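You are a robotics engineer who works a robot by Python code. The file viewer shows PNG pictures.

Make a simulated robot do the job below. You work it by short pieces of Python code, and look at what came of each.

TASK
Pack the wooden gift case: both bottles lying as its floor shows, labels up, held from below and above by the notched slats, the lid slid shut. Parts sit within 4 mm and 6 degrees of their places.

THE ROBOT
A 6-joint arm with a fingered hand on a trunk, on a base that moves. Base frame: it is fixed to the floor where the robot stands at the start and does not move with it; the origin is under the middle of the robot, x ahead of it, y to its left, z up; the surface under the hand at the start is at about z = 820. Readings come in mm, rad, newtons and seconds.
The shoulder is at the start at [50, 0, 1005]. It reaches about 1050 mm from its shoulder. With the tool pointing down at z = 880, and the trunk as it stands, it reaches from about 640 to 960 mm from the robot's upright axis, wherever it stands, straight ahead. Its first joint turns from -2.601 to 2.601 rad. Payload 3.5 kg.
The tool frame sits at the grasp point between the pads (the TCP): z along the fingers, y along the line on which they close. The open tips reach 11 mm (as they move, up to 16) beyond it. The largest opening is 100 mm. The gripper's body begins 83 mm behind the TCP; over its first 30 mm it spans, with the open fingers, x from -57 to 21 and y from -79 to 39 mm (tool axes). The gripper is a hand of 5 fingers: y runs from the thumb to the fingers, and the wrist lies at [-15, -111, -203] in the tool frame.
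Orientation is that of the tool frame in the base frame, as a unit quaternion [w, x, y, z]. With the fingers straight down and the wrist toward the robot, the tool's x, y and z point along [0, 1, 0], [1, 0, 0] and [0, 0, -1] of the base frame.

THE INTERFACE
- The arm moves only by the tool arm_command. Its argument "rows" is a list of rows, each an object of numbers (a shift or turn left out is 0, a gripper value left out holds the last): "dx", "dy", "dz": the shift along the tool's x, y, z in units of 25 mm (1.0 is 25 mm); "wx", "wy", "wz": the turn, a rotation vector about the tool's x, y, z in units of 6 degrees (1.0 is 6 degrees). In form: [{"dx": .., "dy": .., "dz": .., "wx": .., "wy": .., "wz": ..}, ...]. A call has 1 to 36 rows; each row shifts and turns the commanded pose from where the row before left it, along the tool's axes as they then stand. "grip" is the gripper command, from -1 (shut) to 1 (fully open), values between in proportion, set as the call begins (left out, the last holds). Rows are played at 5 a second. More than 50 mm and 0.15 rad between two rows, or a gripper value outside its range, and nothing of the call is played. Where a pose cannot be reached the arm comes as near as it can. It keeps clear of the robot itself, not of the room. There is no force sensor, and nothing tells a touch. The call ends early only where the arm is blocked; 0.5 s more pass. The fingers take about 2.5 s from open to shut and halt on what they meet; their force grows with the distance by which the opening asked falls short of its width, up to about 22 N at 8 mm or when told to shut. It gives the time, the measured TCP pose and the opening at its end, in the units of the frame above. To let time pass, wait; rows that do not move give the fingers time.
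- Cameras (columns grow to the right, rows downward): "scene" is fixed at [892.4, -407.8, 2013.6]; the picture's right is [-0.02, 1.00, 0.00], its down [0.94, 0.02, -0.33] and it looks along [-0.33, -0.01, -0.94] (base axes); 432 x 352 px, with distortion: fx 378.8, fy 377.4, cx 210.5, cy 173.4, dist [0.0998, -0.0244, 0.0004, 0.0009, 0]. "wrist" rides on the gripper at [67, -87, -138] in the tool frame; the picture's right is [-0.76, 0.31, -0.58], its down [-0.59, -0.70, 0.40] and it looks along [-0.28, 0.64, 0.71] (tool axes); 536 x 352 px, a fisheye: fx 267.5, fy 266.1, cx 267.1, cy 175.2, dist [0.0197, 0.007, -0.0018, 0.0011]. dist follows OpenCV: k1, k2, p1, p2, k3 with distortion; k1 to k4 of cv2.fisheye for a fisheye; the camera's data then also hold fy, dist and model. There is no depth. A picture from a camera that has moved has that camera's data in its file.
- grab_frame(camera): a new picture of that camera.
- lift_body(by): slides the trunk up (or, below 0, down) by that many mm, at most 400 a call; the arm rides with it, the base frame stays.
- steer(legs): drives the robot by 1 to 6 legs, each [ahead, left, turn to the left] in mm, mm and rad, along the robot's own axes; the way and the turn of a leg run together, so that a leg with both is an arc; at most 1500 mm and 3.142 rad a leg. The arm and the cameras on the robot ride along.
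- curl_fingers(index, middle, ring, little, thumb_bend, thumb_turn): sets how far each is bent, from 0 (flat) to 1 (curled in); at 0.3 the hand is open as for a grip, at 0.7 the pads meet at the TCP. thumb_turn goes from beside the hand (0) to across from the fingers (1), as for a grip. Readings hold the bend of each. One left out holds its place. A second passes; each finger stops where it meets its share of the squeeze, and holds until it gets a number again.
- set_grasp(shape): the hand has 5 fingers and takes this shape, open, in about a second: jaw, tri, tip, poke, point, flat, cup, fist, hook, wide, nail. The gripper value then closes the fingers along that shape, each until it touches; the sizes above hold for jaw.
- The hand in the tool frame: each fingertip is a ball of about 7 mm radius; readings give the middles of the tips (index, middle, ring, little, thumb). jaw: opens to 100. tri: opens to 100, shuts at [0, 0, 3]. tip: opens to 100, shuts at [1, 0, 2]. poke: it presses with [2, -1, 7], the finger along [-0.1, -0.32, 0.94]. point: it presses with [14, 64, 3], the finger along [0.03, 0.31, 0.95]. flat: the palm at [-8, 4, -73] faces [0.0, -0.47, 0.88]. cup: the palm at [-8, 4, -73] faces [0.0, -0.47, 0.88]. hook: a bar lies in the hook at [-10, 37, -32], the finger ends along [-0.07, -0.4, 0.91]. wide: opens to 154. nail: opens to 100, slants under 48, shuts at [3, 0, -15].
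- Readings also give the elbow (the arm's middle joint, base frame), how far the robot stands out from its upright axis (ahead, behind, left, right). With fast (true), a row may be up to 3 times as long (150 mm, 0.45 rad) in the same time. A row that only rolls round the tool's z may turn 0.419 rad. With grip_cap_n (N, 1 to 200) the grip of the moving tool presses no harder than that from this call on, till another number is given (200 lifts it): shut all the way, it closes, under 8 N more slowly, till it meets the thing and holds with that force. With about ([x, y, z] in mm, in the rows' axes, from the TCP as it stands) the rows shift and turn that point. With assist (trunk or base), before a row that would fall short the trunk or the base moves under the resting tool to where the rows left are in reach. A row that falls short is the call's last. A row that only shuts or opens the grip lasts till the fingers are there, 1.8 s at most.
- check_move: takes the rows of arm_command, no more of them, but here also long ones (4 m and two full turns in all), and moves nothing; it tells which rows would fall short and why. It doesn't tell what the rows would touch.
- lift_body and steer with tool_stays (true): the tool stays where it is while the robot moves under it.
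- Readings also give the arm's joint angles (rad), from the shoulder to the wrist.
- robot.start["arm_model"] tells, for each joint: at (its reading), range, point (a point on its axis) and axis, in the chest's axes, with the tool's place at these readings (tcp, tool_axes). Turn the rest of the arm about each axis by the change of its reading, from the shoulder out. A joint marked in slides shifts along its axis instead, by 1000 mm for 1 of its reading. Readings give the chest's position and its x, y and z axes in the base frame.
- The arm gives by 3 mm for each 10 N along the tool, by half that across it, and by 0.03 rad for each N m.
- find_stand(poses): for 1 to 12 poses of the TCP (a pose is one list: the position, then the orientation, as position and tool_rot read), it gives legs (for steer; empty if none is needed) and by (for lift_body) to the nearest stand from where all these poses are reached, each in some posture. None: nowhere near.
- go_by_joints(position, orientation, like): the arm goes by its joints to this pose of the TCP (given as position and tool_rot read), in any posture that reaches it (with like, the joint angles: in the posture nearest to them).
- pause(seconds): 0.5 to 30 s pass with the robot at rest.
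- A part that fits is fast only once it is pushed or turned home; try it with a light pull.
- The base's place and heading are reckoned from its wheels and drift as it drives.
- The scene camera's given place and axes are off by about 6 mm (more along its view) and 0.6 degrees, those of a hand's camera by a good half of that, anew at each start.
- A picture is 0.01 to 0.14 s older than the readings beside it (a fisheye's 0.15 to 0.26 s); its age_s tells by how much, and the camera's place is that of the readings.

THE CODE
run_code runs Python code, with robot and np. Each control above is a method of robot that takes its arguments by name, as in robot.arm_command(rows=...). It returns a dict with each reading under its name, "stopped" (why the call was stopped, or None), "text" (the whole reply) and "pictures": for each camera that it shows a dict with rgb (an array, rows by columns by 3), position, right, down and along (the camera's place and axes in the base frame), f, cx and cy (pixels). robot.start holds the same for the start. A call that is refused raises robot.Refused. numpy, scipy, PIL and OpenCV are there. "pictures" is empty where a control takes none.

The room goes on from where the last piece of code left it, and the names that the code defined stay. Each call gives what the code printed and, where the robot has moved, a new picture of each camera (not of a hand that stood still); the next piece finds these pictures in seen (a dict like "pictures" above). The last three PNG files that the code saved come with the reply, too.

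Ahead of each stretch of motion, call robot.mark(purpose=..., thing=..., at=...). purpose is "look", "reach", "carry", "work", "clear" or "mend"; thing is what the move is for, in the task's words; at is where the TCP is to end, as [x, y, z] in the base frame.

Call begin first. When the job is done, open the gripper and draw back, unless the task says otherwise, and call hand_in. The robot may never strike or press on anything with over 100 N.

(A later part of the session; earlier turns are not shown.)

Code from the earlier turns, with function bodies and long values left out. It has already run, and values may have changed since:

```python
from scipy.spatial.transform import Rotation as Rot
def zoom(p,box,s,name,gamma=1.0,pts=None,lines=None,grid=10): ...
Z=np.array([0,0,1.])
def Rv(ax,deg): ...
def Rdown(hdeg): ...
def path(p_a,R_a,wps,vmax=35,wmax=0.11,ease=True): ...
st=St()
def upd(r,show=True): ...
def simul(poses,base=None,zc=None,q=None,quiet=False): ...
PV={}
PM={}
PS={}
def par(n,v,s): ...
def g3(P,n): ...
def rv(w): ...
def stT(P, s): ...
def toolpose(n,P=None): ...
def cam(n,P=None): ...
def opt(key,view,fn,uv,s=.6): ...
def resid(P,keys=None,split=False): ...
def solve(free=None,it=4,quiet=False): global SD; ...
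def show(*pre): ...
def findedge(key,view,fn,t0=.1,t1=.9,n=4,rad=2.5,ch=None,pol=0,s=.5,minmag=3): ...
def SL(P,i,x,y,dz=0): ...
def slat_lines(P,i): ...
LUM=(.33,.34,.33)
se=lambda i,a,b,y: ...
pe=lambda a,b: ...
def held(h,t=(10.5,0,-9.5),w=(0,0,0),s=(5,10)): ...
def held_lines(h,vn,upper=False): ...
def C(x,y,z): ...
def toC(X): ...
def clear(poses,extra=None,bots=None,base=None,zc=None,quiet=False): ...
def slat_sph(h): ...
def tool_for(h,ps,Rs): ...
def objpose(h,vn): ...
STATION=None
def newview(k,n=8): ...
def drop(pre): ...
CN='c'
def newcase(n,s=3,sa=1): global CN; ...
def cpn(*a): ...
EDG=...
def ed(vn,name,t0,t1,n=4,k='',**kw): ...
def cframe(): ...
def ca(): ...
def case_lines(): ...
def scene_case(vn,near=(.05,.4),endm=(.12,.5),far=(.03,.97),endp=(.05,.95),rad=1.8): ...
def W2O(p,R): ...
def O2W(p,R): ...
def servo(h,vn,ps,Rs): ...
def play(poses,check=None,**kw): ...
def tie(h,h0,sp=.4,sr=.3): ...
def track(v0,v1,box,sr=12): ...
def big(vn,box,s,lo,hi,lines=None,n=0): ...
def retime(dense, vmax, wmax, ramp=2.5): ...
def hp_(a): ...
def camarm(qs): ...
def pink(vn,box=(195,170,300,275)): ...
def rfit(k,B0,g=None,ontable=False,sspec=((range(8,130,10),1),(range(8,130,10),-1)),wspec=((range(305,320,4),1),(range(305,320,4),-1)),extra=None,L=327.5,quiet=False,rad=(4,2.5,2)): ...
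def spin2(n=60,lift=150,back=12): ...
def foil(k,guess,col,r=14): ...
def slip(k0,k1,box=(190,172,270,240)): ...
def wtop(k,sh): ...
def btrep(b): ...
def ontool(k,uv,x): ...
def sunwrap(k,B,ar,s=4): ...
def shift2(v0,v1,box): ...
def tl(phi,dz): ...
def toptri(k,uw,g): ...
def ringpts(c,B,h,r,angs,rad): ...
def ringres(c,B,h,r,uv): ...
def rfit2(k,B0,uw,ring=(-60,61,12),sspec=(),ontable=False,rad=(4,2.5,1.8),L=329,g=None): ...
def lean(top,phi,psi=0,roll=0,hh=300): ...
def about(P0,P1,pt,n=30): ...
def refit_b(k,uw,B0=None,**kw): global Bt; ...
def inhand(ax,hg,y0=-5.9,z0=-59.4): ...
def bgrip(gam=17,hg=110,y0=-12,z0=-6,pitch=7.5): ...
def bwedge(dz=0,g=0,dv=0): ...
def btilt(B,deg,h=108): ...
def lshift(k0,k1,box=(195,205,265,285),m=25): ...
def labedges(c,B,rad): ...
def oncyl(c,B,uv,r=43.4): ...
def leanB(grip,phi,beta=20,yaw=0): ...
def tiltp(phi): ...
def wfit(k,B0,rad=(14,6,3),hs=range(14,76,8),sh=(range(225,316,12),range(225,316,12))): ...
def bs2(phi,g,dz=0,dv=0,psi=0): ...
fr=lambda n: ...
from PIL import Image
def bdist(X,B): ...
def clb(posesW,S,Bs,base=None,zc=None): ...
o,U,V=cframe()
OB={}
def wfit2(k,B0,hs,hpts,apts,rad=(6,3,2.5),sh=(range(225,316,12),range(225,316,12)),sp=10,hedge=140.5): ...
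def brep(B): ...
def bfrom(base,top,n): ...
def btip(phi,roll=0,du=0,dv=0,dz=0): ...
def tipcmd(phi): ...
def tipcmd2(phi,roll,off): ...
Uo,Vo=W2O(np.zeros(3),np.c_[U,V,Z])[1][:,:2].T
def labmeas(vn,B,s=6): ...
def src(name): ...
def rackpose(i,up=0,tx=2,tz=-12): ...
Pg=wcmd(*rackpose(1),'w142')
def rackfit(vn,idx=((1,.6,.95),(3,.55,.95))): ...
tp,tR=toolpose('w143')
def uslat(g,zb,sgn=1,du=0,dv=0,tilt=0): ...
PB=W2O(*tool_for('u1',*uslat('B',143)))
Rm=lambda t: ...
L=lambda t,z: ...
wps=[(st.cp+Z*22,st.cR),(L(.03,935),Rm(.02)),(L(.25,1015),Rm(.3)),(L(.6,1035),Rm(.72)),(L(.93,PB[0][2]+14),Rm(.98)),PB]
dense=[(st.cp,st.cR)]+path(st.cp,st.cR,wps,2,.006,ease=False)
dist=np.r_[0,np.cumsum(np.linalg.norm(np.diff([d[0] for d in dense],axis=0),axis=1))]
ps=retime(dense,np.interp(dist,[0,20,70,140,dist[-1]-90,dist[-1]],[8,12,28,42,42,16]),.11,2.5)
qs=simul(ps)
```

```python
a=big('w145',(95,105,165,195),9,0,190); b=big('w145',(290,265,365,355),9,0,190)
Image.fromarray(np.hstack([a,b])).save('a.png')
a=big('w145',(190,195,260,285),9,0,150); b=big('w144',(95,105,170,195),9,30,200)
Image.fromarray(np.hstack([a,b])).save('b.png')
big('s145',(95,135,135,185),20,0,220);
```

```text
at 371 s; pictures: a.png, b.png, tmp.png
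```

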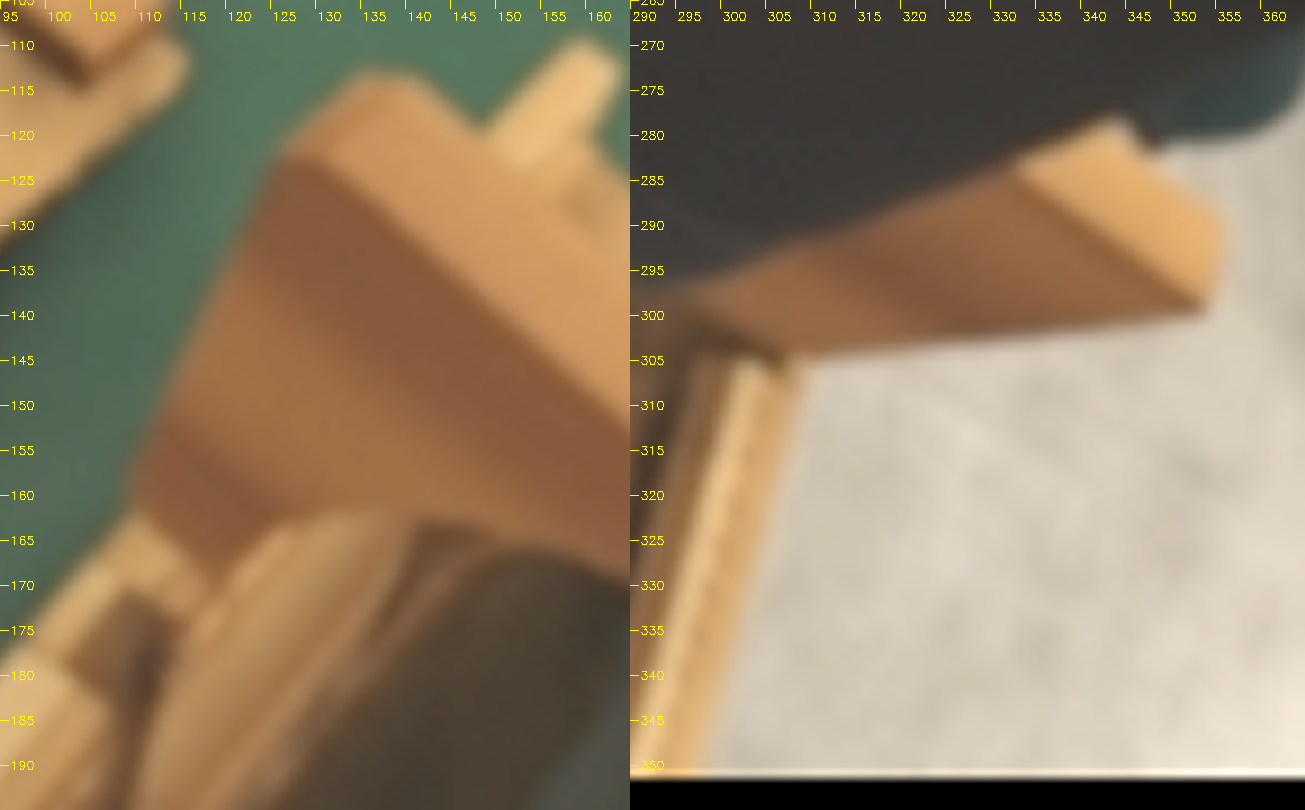

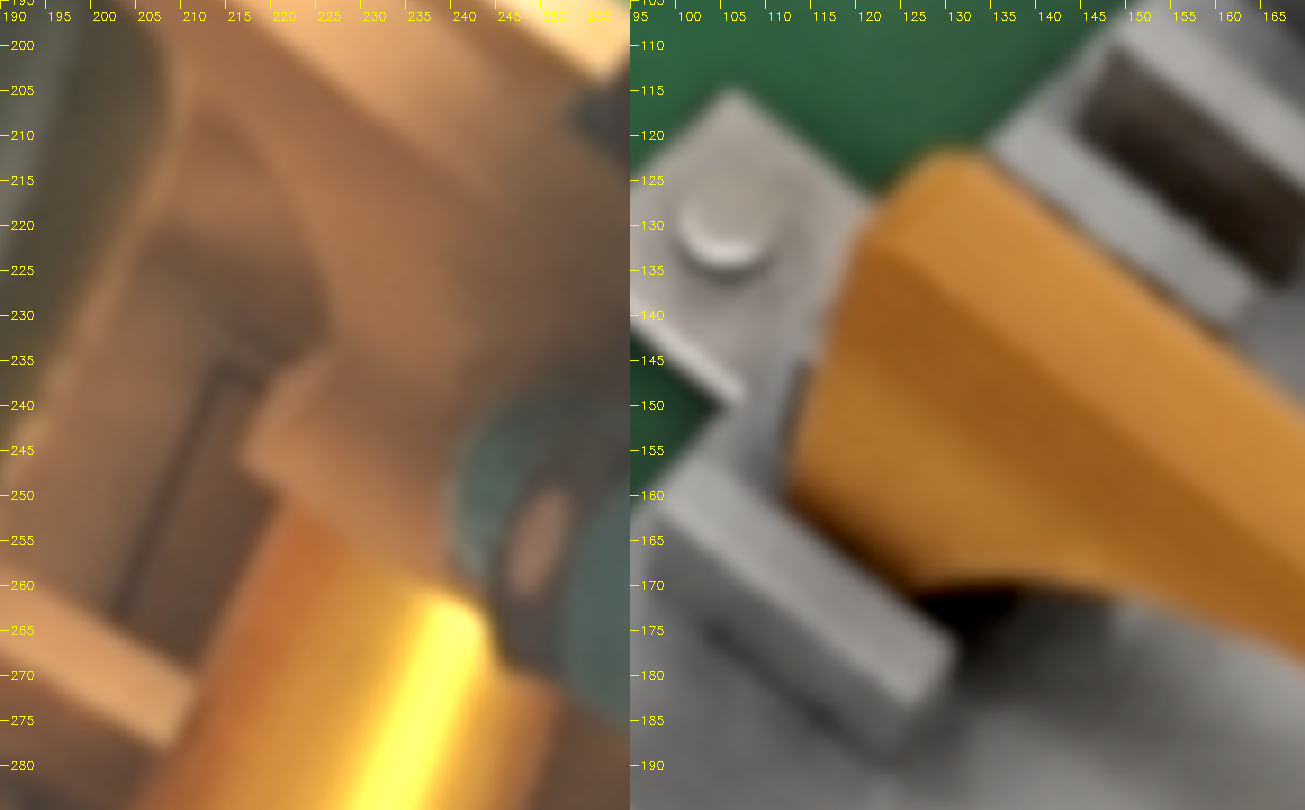

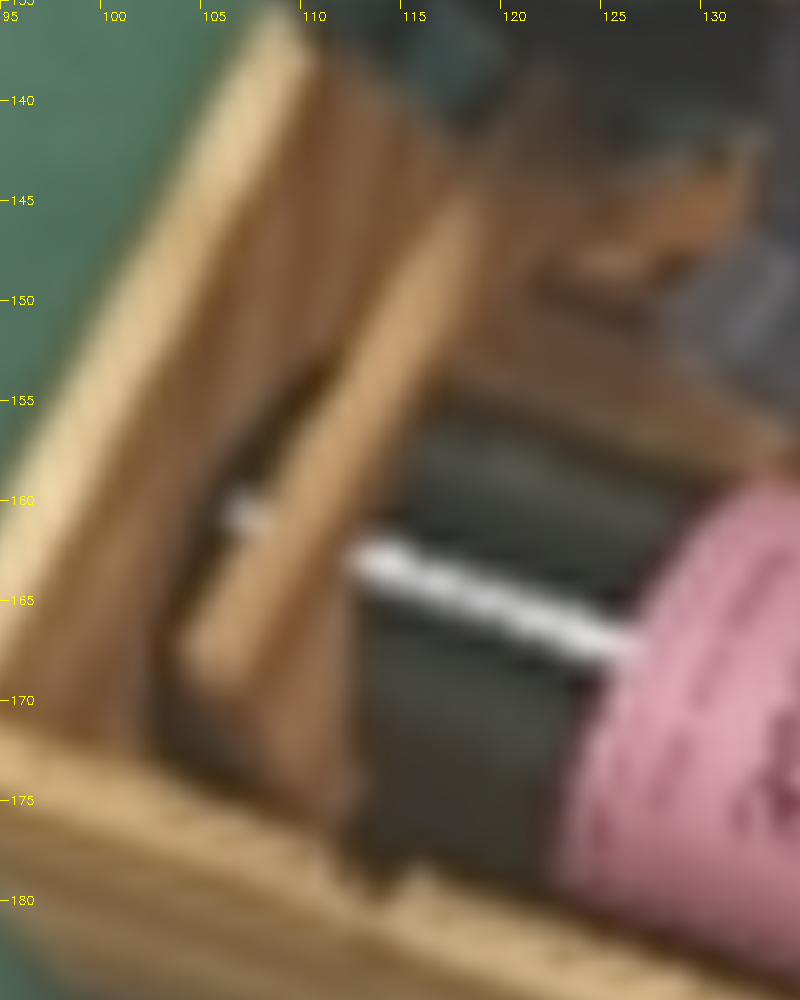

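```python
par('su_d',93.2,1); par('su_c',6.3,1); par('su_H',51.5,.5); par('su_E',103.5,.3); par('su_ch',2.5,.5)
def UP(P,h,vn,x,y,z):
    ev=lambda e:e if not isinstance(e,str) else eval(e,{},{'E':P['su_E'],'H':P['su_H'],'ch':P['su_ch'],'d':P['su_d'],'c':P['su_c']})
    tp,tR=toolpose(vn,P); return tp+tR@(g3(P,h+'t')+rv(g3(P,h+'w'))@np.array([ev(x),y*P['sl_T'],ev(z)]))
up=lambda h,vn,*a:(lambda P:UP(P,h,vn,*a))
ue=lambda h,vn,a,b:(lambda P:(UP(P,h,vn,*a),UP(P,h,vn,*b)))
def ulines(h,vn):
    f=lambda *a:UP(PV,h,vn,*a); cx=(PV['su_d']+PV['su_c'])/2; R=(PV['su_d']-PV['su_c'])/2; H=PV['su_H']
    arc=lambda cx,R:[f(cx+R*np.cos(t),-1,H-R*np.sin(t)) for t in np.linspace(0,np.pi,13)]
    return [[f('ch-E',-1,0),f('E-ch',-1,0),f('E-ch',1,0),f('ch-E',1,0),f('ch-E',-1,0)],
            [f('E-ch',-1,0),f('E',-1,'ch'),f('E',-1,'H-ch'),f('E-ch',-1,'H')]+arc(cx,R)+arc(-49,22.5)+[f('ch-E',-1,'H'),f('-E',-1,'H-ch'),f('-E',-1,'ch'),f('ch-E',-1,0)]]
UE={'tn':(((96,-1,0),(20,-1,0)),5,LUM),'tf':(((99,1,0),(93,1,0)),1,(1,-1,0)),'vp':((('E',-1,5),('E',-1,42)),4,(1,-1,0)),'vm':((('-E',-1,5),('-E',-1,44)),4,LUM),
    'tn2':(((-77,-1,0),(-98,-1,0)),2,LUM),'bw':(((2,-1,'H'),(-14,-1,'H')),2,LUM),'bp':(((99.5,-1,'H'),(95,-1,'H')),1,LUM),'bm':(((-92,-1,'H'),(-100,-1,'H')),1,LUM)}
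def uedges(h,vn,keys,rad=2.5):
    return {k:len(findedge(h+vn+k,vn,ue(h,vn,*UE[k][0]),0,1,UE[k][1],rad=rad,ch=UE[k][2])) for k in keys}
newcase('c5',1.5,.4)
vn='w145'; h='u1'
for j,(a,uv) in enumerate([(('E-ch',-1,0),(129.8,123.3)),(('E-ch',1,0),(140.3,113.3)),(('d',-1,'H'),(119.3,170)),(('c',-1,'H'),(216.3,246.5)),(('ch-E',-1,0),(354,299.7)),(('ch-E',1,0),(356.7,288.7)),(('ch-E',-1,'H'),(306,304.7))]): opt(h+vn+'p%d'%j,vn,up(h,vn,*a),uv,.8)
for j,(a,uv) in enumerate([(('-L','W','H'),(159.3,108.7)),(('B+gw','W-T','H'),(107.3,183)),(('B-gw','W-T','H'),(115.5,174))]): opt(vn+'c%d'%j,vn,cpn(*a),uv,.8)
fr=lambda n:n.startswith((h,vn,CN))
solve(fr,quiet=True)
EDG['gBfp']=(('B+gw','W-T','H'),('B+gw','W-T-0','H-12')); 
def caseB(vn,rad=2.5,near=(.62,.76),far=(.47,.74),endm=(.12,.42)):
    n=[len(ed(vn,'far',*far,5,rad=rad,ch=(1,0,-1))),len(ed(vn,'fari',*far,5,rad=rad)),len(ed(vn,'near',*near,3,rad=rad,ch=(1,0,-1))),len(ed(vn,'neari',*near,3,rad=rad)),len(ed(vn,'endm',*endm,4,rad=rad,ch=(1,0,-1)))]
    return n
for rr in (3,2):
    print(uedges(h,vn,UE,rr),caseB(vn,rr)); solve(fr,quiet=rr==3)
scene_case('s145',near=(.05,.55),endm=(.05,.35)); solve(lambda n:fr(n) or n.startswith('su_'))
def urep(h,vn,g='B',sgn=1):
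    for a in [('E',0,'H'),('-E',0,'H'),('E',0,0),('-E',0,0)]: print(a,toC(UP(PV,h,vn,*a))-[PV['c_'+g],0,0])
    p,R=objpose(h,vn); print('rot vs seated (U,V,Z)',np.degrees(Rot.from_matrix(R@Rdown(ca()-90*sgn).T).as_rotvec())@np.array([U,V,Z]).T,'tool',toC(toolpose(vn)[0]))
o,U,V=cframe(); show(h,vn,CN,'su_'); urep(h,vn)
zoom(cam(vn),(60,90,380,352),4,'a.png',0.7,lines=ulines(h,vn)+case_lines(),grid=50);
big('s145',(95,135,135,185),16,0,220,ulines(h,vn)+case_lines());
```

```text
{'tn': 5, 'tf': 1, 'vp': 4, 'vm': 4, 'tn2': 2, 'bw': 1, 'bp': 1, 'bm': 1} [5, 5, 2, 2, 4]
{'tn': 5, 'tf': 1, 'vp': 4, 'vm': 4, 'tn2': 2, 'bw': 1, 'bp': 1, 'bm': 0} [5, 5, 2, 2, 4]
rms 0.59 worst [('u1w145p3', np.float64(1.6)), ('w139endp', np.float64(1.4)), ('u1w145p0', np.float64(1.1)), ('w139endpi2', np.float64(1.0)), ('w135c2', np.float64(0.9)), ('w145c1', np.float64(0.9))]
rms 0.52 worst [('w139endp', np.float64(1.4)), ('u1w145p0', np.float64(1.1)), ('w139endpi2', np.float64(1.0)), ('w135c2', np.float64(0.9)), ('w145c1', np.float64(0.9)), ('w142b', np.float64(0.8))]
u1tx=1.77±0.54  u1wx=2.47±0.42  u1ty=0.28±0.49  u1wy=4.72±0.45  u1tz=-12.19±0.72  u1wz=1.00±0.29  w145tx=1.42±0.43  w145wx=-0.08±0.11  w145ty=-0.03±0.48  w145wy=-0.05±0.12  w145tz=0.43±0.31  w145wz=-0.08±0.11  su_d=93.35±0.54  su_c=5.16±0.62  su_H=51.56±0.44  su_E=103.50±0.29  su_ch=2.42±0.30  c5_x=480.69±0.35  c5_y=-579.42±0.37  c5_a=-19.26±0.14
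('E', 0, 'H') [ -3.8  105.42 150.49]
('-E', 0, 'H') [   1.   -100.85  133.77]
('E', 0, 0) [ -6.03 101.21 201.82]
('-E', 0, 0) [  -1.24 -105.06  185.1 ]
rot vs seated (U,V,Z) [-4.66  2.54 -1.23] tool [-103.18   -3.71  181.27]
at 371 s; pictures: a.png, tmp.png
```

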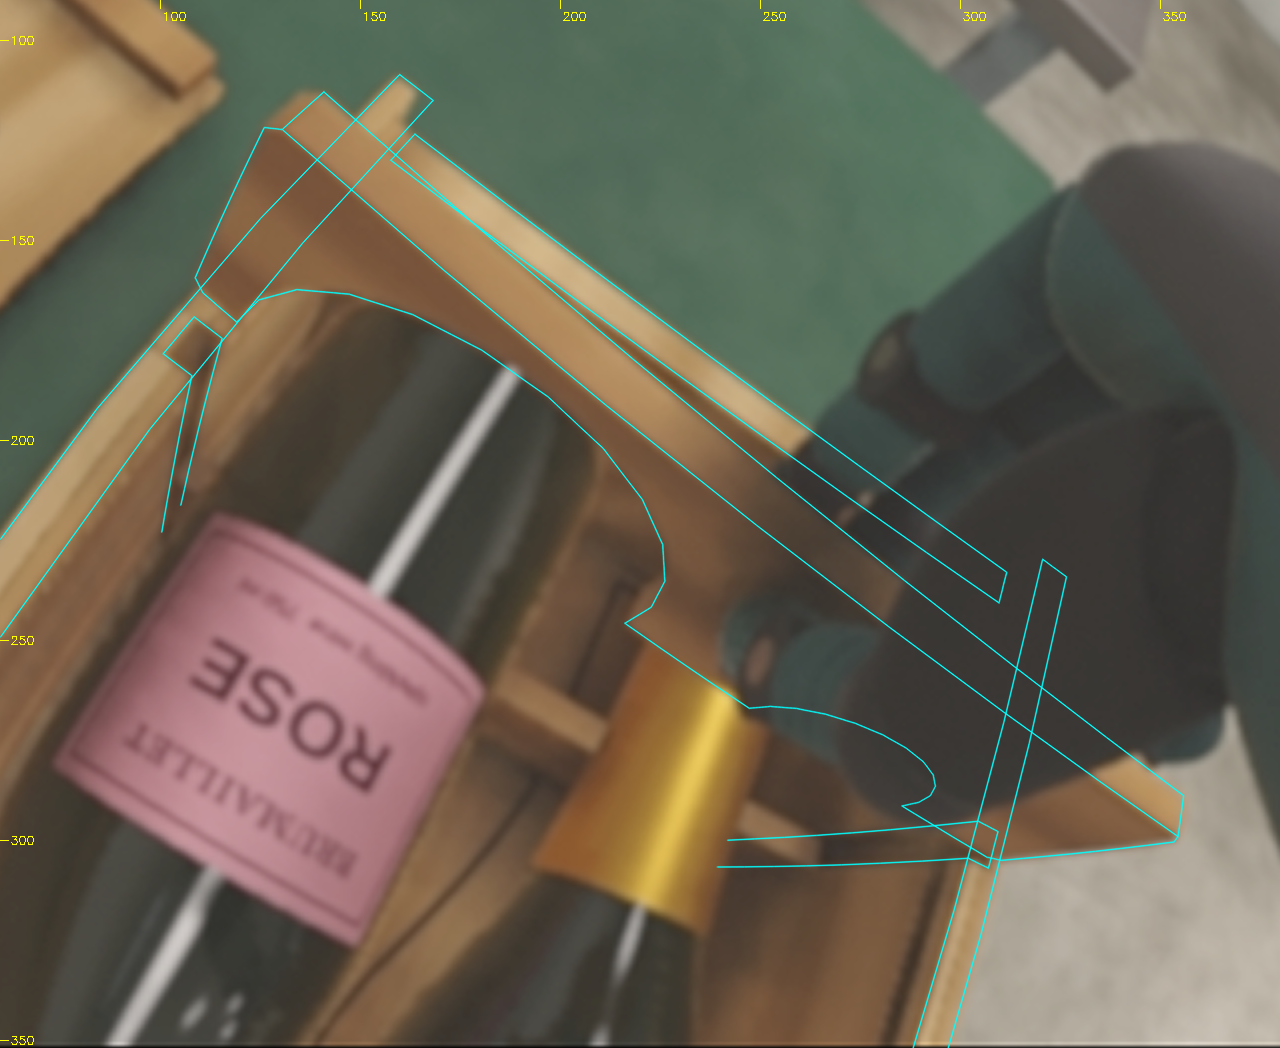

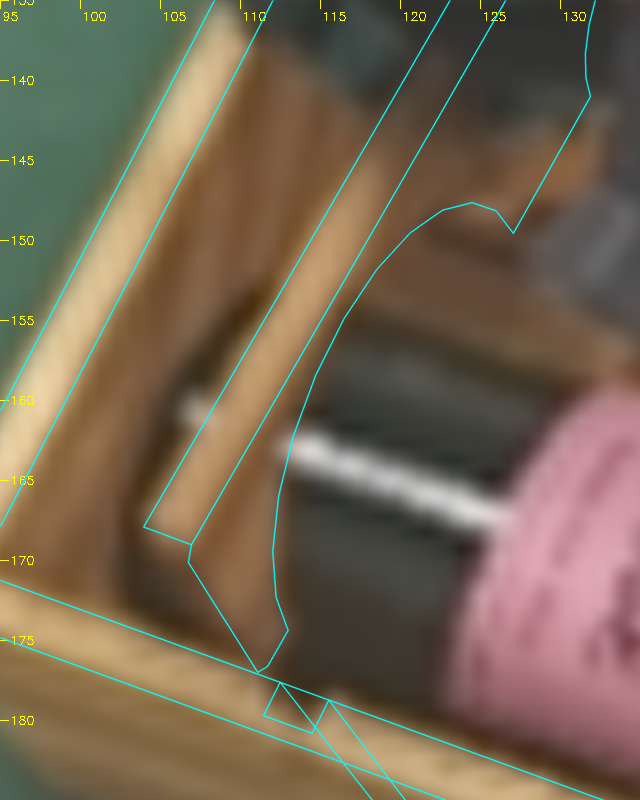

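```python
def uslat(g,zb,sgn=1,du=0,dv=0,tilt=0,roll=0,yaw=0):
    R=Rv(Z,yaw)@Rv(V,roll)@Rv(U,tilt)@Rdown(ca()-90*sgn); return C(PV['c_'+g]+du,dv,zb)-R@np.array([0,0,PV['su_H']]),R
T1_=servo('u1','w145',*uslat('B',128.7,du=1.2,dv=.2,roll=3)); Tm=servo('u1','w145',*uslat('B',136,du=1.2,dv=.2,roll=3,tilt=-.7))
print(T1_[0]-st.cp)
ps=retime([(st.cp,st.cR)]+path(st.cp,st.cR,[Tm,T1_],.3,.002,ease=False),3.5,.025,1.5); print(len(ps))
play(ps)
def ulook(k,h,h0,keys=UE,casef=caseB,g='B',sgn=1,sp=.6,sr=1.,img=True,sc=dict(near=(.05,.55),endm=(.05,.35)),rads=(4,2)):
    vn='w%d'%k; tie(h,h0,sp,sr); fr=lambda n:n.startswith((h+'t',h+'w',vn,CN))
    pv='w%d'%(k-1)
    for a in 'xyz': PV[vn+'t'+a]+=PV[pv+'t'+a]-PM[pv+'t'+a]
    for rr in rads:
        n=(list(uedges(h,vn,keys,rr).values()),casef(vn,rr)); solve(fr,quiet=True,it=2)
    if sc: scene_case('s%d'%k,**sc)
    solve(fr,it=2,quiet=True); print(n,[(kk,np.sqrt(np.mean(r**2)).round(1)) for kk,r in resid(PV,[x for x in OB if vn in x],True).items() if np.sqrt(np.mean(r**2))>1])
    show(h+'t',h+'w',vn,CN); urep(h,vn,g,sgn)
    if img: zoom(cam(vn),(60,90,380,352),4,'a.png',0.7,lines=ulines(h,vn)+case_lines(),grid=50)
newview(146); print(track('w145','w146',(122,110,146,135),8),track('w145','w146',(335,280,358,302),8))
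ulook(146,'u2','u1',sp=.3,sr=.3)
a=big('w146',(90,135,140,195),12,0,190); b=big('w146',(280,275,330,335),12,0,190); Image.fromarray(np.hstack([a,b])).save('tmp.png')
```

```text
[  1.76   1.72 -13.09]
8
t 372.5 stopped None pos [ 457.2 -659.6  991.4] err [-1.85 -1.96  0.29] rot err deg [ 0.09 -0.25  0.05] gap 5.5
 q [1.318, 1.55, 0.0, 0.187, -0.627, -1.4, 1.243] chest [-79.7, -179.0, 1208.8] base [-80.5, -175.6, 0.665]
 tips [[7.1, 9.2, 2.0], [-11.7, 7.3, 4.2], [-23.4, -21.8, -48.6], [-32.7, -19.5, -56.1], [0.7, -10.8, 2.4]] bend [0.7, 0.68, 0.99, 1.0, 0.68, 1.0]
(0.25, 0.0, 1.0) (0.0, 0.0, 0.99)
([5, 1, 4, 4, 2, 2, 0, 1], [5, 5, 2, 2, 4]) [('u2w146vp', np.float64(1.2)), ('u2w146bm', np.float64(2.8))]
c5_x=480.68±0.14  c5_y=-579.44±0.19  c5_a=-19.24±0.09  w146tx=0.98±0.23  w146wx=0.00±0.11  w146ty=0.27±0.47  w146wy=0.02±0.12  w146tz=2.27±0.31  w146wz=-0.09±0.11  u2tx=1.86±0.20  u2wx=2.60±0.23  u2ty=0.29±0.16  u2wy=4.87±0.19  u2tz=-12.19±0.24  u2wz=0.99±0.13
('E', 0, 'H') [  2.05 105.29 133.63]
('-E', 0, 'H') [   1.56 -101.71  132.26]
('E', 0, 0) [ -0.82 104.95 185.11]
('-E', 0, 0) [  -1.31 -102.04  183.74]
rot vs seated (U,V,Z) [-0.38  3.19  0.15] tool [-100.55   -1.36  172.42]
at 373 s; pictures: scene, wrist, a.png, tmp.png
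```

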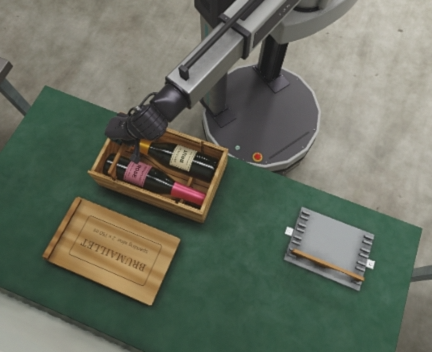

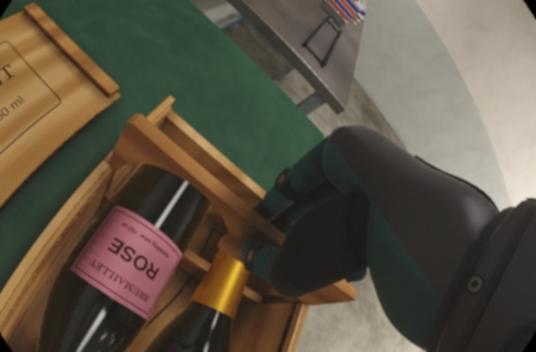

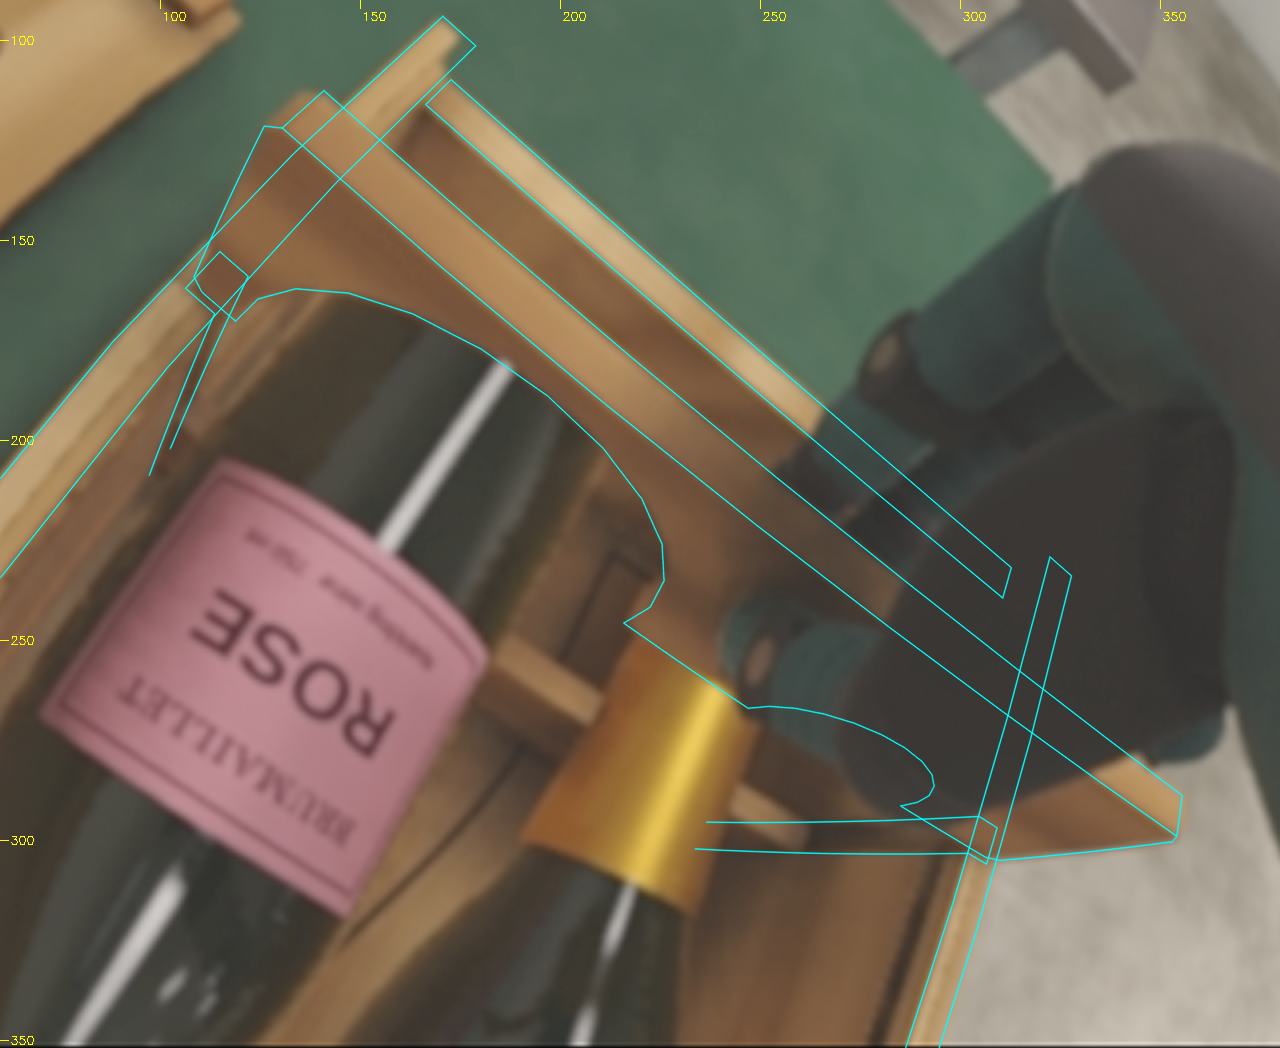

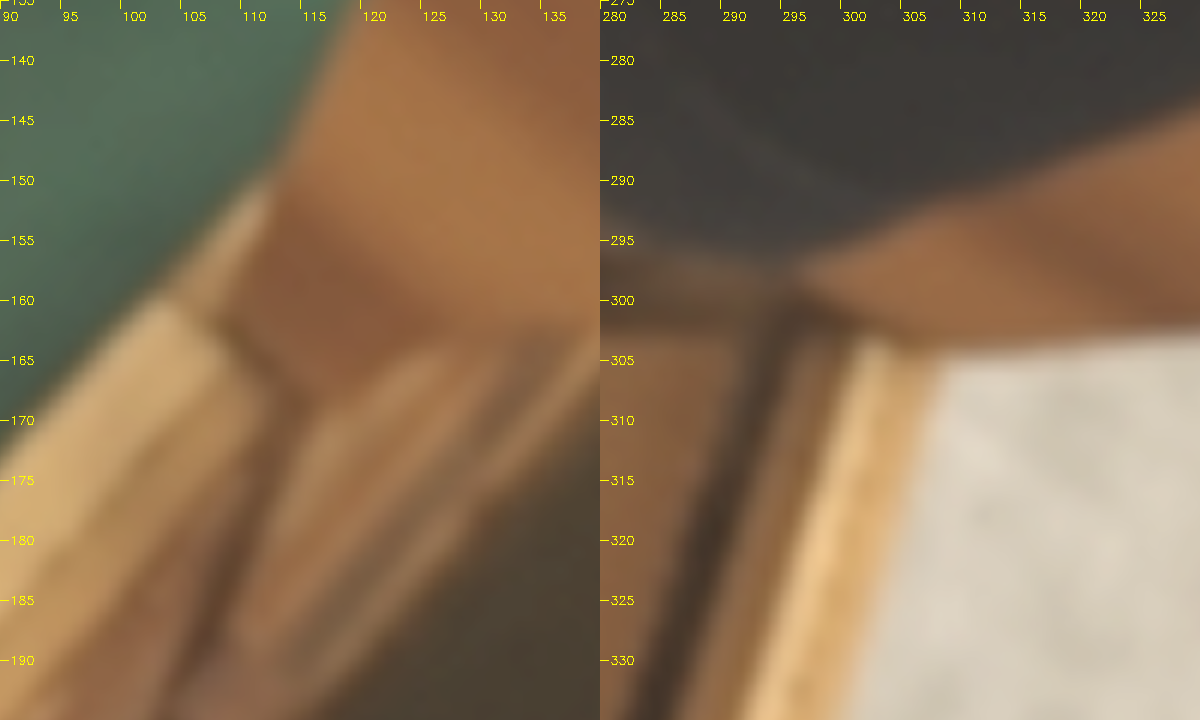

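```python
drop('u2w146bm')
UK=[k for k in UE if k not in('bm','bp')]
T2_=servo('u2','w146',*uslat('B',125.4,du=1.0,dv=.3,roll=3)); print(T2_[0]-st.cp)
ps=retime([(st.cp,st.cR)]+path(st.cp,st.cR,[(T2_[0]+3*Z,T2_[1]),T2_],.3,.002,ease=False),2.5,.025,1.2); print(len(ps))
play(ps,check=False)
newview(147); print(track('w145','w147',(124,112,146,135),8),track('w145','w147',(335,280,358,302),8))
ulook(147,'u3','u2',UK,sp=.3,sr=.6)
a=big('w147',(90,135,140,195),12,0,190); b=big('w147',(280,275,330,335),12,0,190); Image.fromarray(np.hstack([a,b])).save('tmp.png')
```

```text
[-1.38 -0.26 -7.52]
5
t 374.0 stopped None pos [ 456.9 -659.5  984.9] err [-0.77 -1.6   1.31] rot err deg [ 0.11 -0.2   0.2 ] gap 5.5
 q [1.318, 1.541, 0.0, 0.188, -0.632, -1.396, 1.244] chest [-79.8, -178.9, 1208.9] base [-80.4, -175.6, 0.665]
 tips [[7.1, 9.2, 2.0], [-11.7, 7.3, 4.2], [-23.4, -21.8, -48.6], [-32.7, -19.5, -56.1], [0.7, -10.8, 2.4]] bend [0.7, 0.68, 0.99, 1.0, 0.68, 1.0]
(0.0, -1.25, 0.97) (-0.25, 0.25, 0.99)
([5, 0, 3, 4, 2, 1], [4, 5, 2, 2, 4]) [('u3w147vp', np.float64(1.1))]
c5_x=480.69±0.11  c5_y=-579.44±0.15  c5_a=-19.25±0.07  w147tx=0.19±0.21  w147wx=-0.02±0.11  w147ty=0.06±0.46  w147wy=-0.00±0.12  w147tz=0.59±0.30  w147wz=-0.06±0.11  u3tx=1.86±0.22  u3wx=2.68±0.35  u3ty=0.38±0.17  u3wy=5.27±0.26  u3tz=-12.26±0.25  u3wz=0.99±0.16
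('E', 0, 'H') [  2.07 104.82 125.55]
('-E', 0, 'H') [   1.61 -102.18  124.11]
('E', 0, 0) [ -0.75 104.46 177.03]
('-E', 0, 0) [  -1.21 -102.53  175.59]
rot vs seated (U,V,Z) [-0.4   3.13  0.14] tool [-100.41   -1.93  164.26]
at 374 s; pictures: scene, wrist, a.png, tmp.png
```

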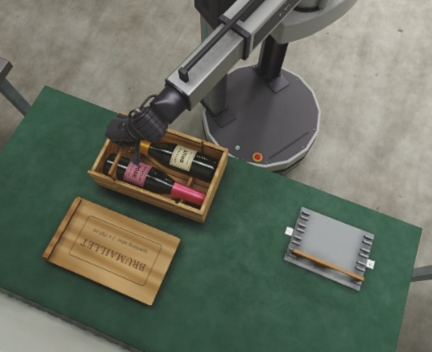

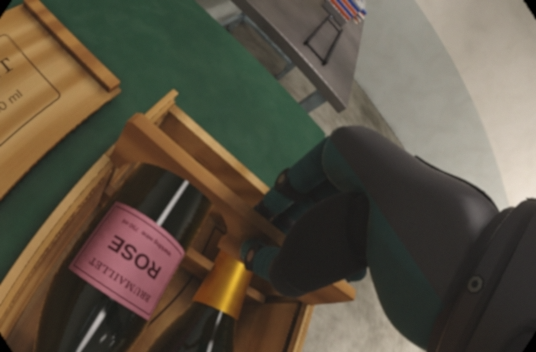

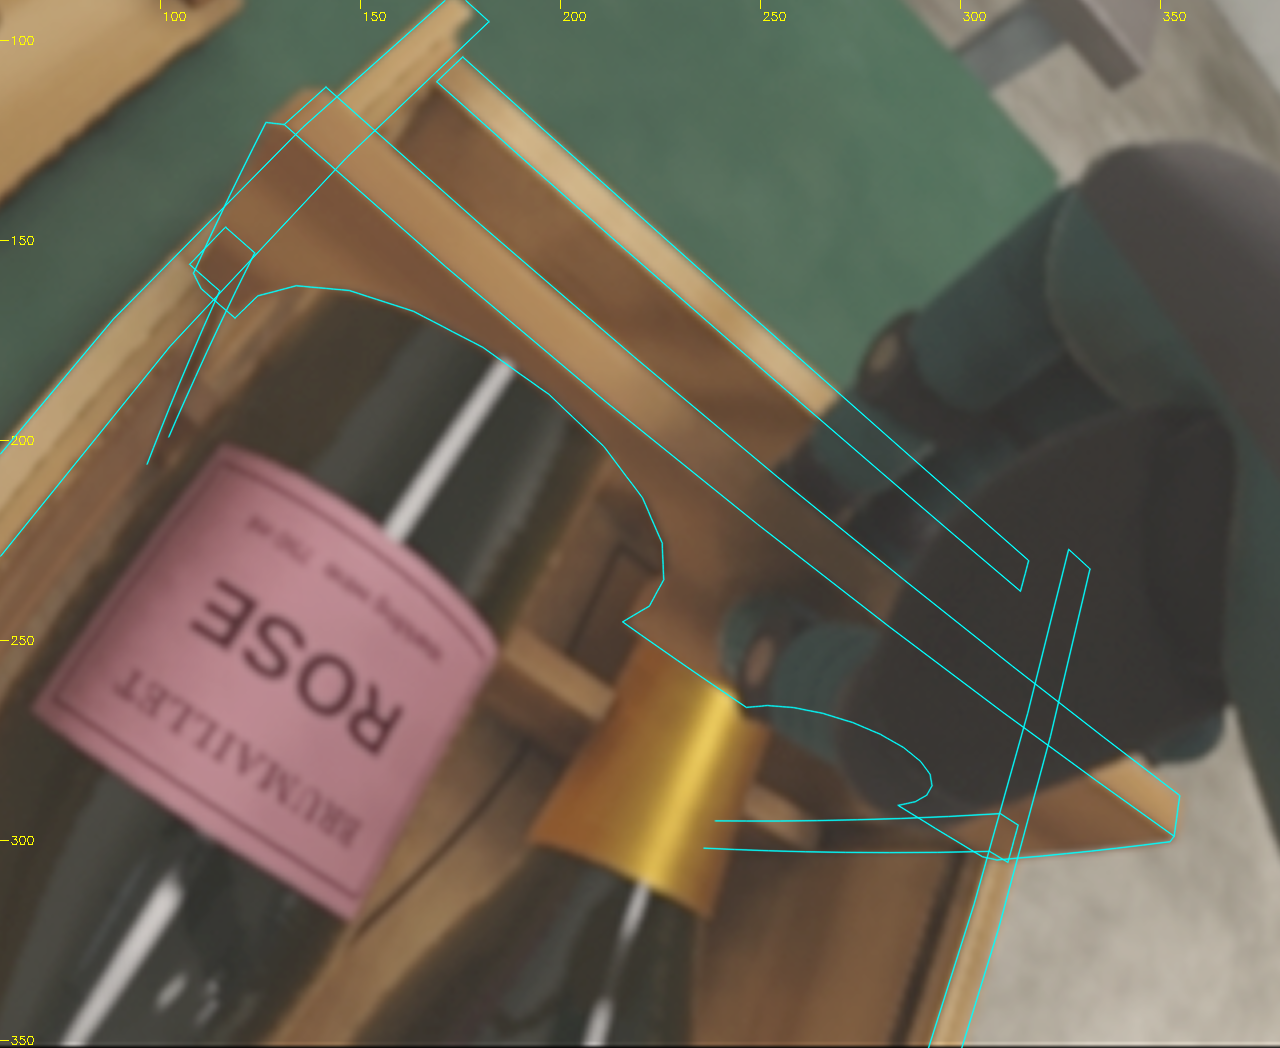

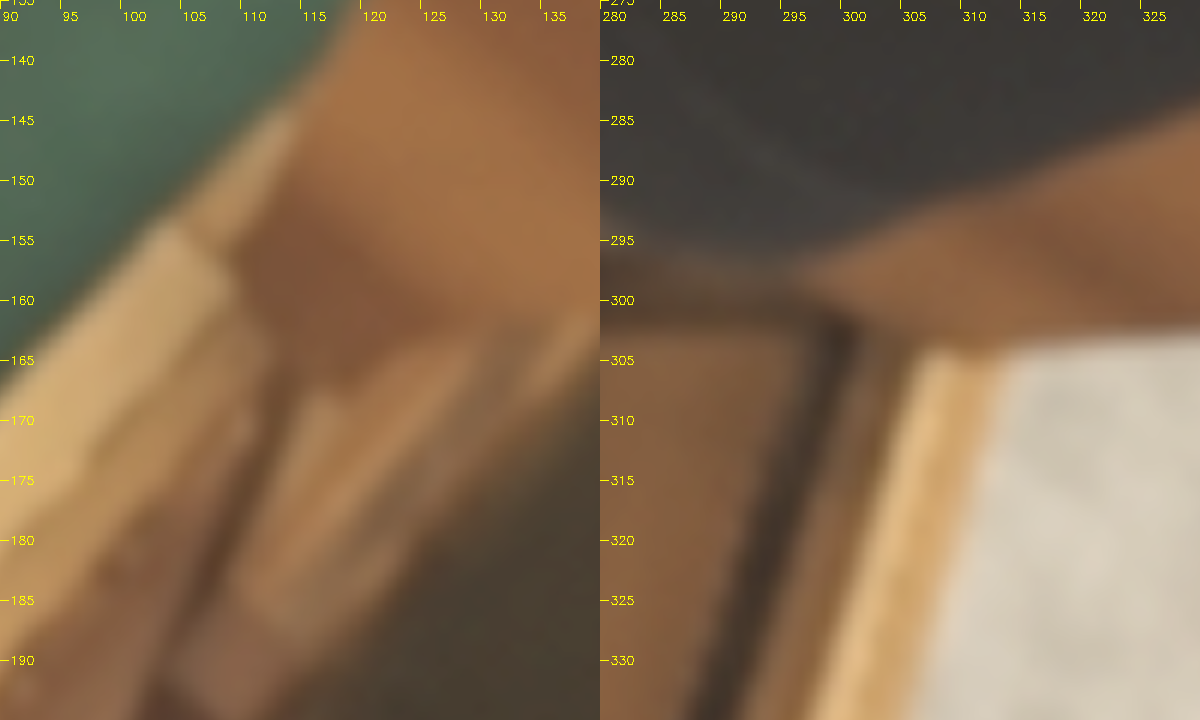

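```python
def unudge(du=0,dv=0,dz=0,tilt=0,roll=0,yaw=0,piv=42,base=None):
    o,U,V=cframe(); Rst,_=stT(PV,STATION); Uo=Rst.T@U; Vo=Rst.T@V; p,R=(st.cp,st.cR) if base is None else base
    D=Rv(Z,yaw)@Rv(Vo,roll)@Rv(Uo,tilt); c=p-Z*piv
    return c+D@(p-c)+Uo*du+Vo*dv+Z*dz,D@R
p0=st.p.copy()
play([unudge(-1.3,-.5,-.8),unudge(-2.9,-.9,-2.0)],check=False)
print('moved',(st.p-p0)@np.c_[Uo,Vo,Z])
newview(148); print(track('w145','w148',(124,112,146,135),8),track('w145','w148',(335,280,358,302),8))
ulook(148,'u4','u3',UK,sp=.4,sr=1,img=False)
a=big('w148',(90,135,140,195),12,0,190); b=big('w148',(280,275,330,335),12,0,190); Image.fromarray(np.hstack([a,b])).save('tmp.png')
```

```text
t 374.8 stopped None pos [ 455.5 -662.8  982.1] err [-0.42 -2.42  0.51] rot err deg [ 0.24 -0.1   0.19] gap 5.5
 q [1.323, 1.538, 0.0, 0.19, -0.63, -1.391, 1.241] chest [-79.7, -178.8, 1208.8] base [-80.5, -175.6, 0.665]
 tips [[4.8, 9.1, 1.6], [-11.7, 7.3, 4.2], [-23.4, -21.8, -48.6], [-32.7, -19.5, -56.1], [0.0, -11.1, 5.1]] bend [0.69, 0.69, 0.99, 1.0, 0.7, 1.0]
moved [-3.57 -0.32 -2.8 ]
(-3.75, 2.25, 0.93) (-0.25, 0.75, 0.93)
([0, 0, 2, 4, 2, 1], [4, 5, 2, 2, 4]) []
c5_x=480.68±0.09  c5_y=-579.46±0.13  c5_a=-19.25±0.07  w148tx=0.28±0.21  w148wx=0.02±0.11  w148ty=0.86±0.45  w148wy=0.01±0.12  w148tz=0.85±0.30  w148wz=-0.05±0.11  u4tx=2.31±0.30  u4wx=1.63±0.53  u4ty=0.23±0.35  u4wy=5.52±0.45  u4tz=-12.50±0.37  u4wz=1.41±0.23
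('E', 0, 'H') [ -2.24 104.63 123.84]
('-E', 0, 'H') [  -1.37 -102.36  121.74]
('E', 0, 0) [ -4.17 104.1  175.36]
('-E', 0, 0) [  -3.3  -102.89  173.25]
rot vs seated (U,V,Z) [-0.59  2.15 -0.23] tool [-103.31   -2.78  162.05]
at 375 s; pictures: scene, wrist, tmp.png
```

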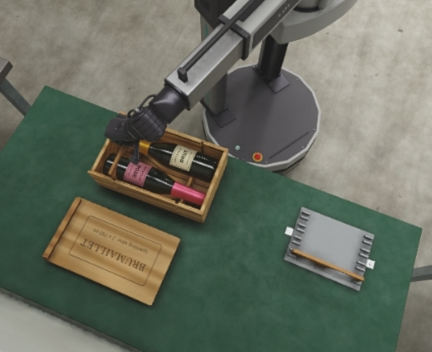

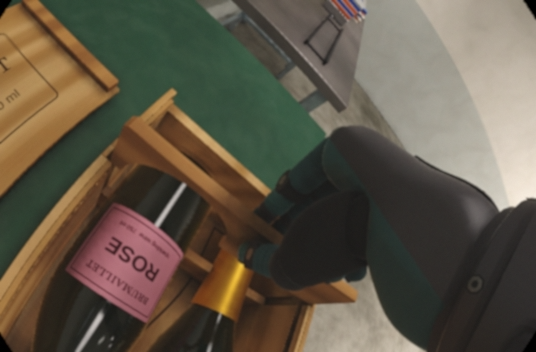

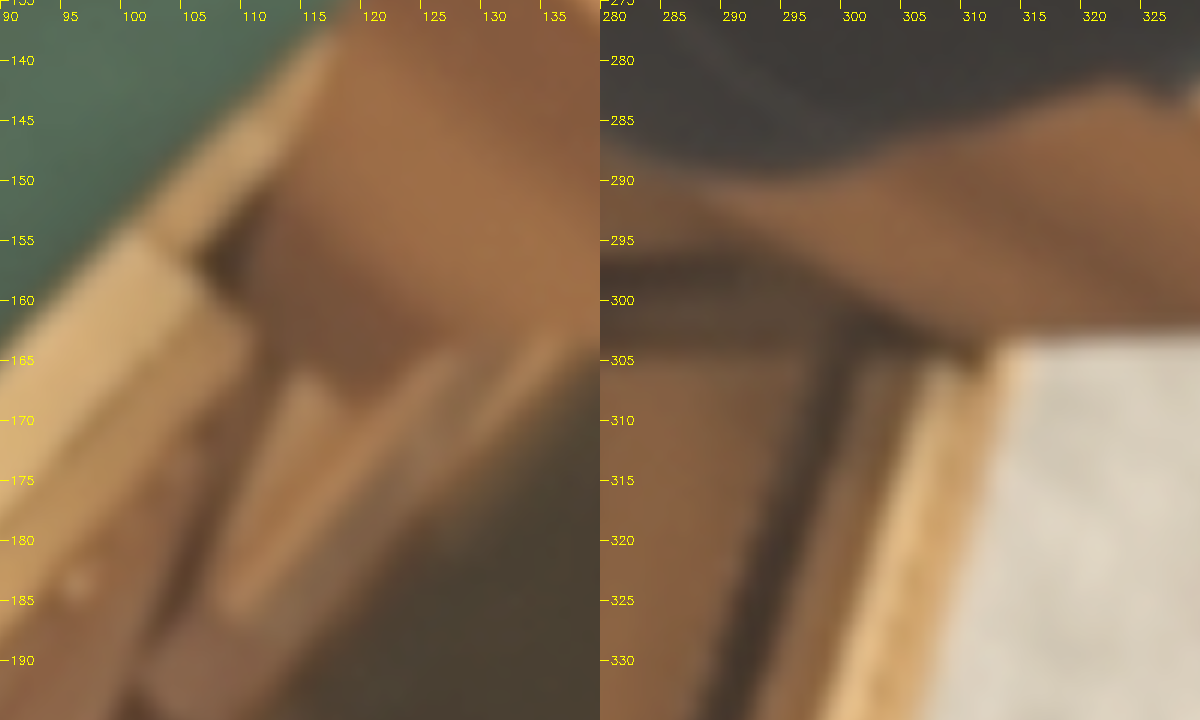

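```python
a=big('w148',(95,105,165,195),9,0,190); b=big('w148',(280,265,365,355),9,0,190)
Image.fromarray(np.hstack([a,b])).save('a.png')
a=big('w148',(190,185,280,275),9,0,150); b=big('s148',(95,140,125,185),18,0,220)
Image.fromarray(np.hstack([a,b])).save('b.png')
```

```text
at 375 s; pictures: a.png, tmp.png, b.png
```

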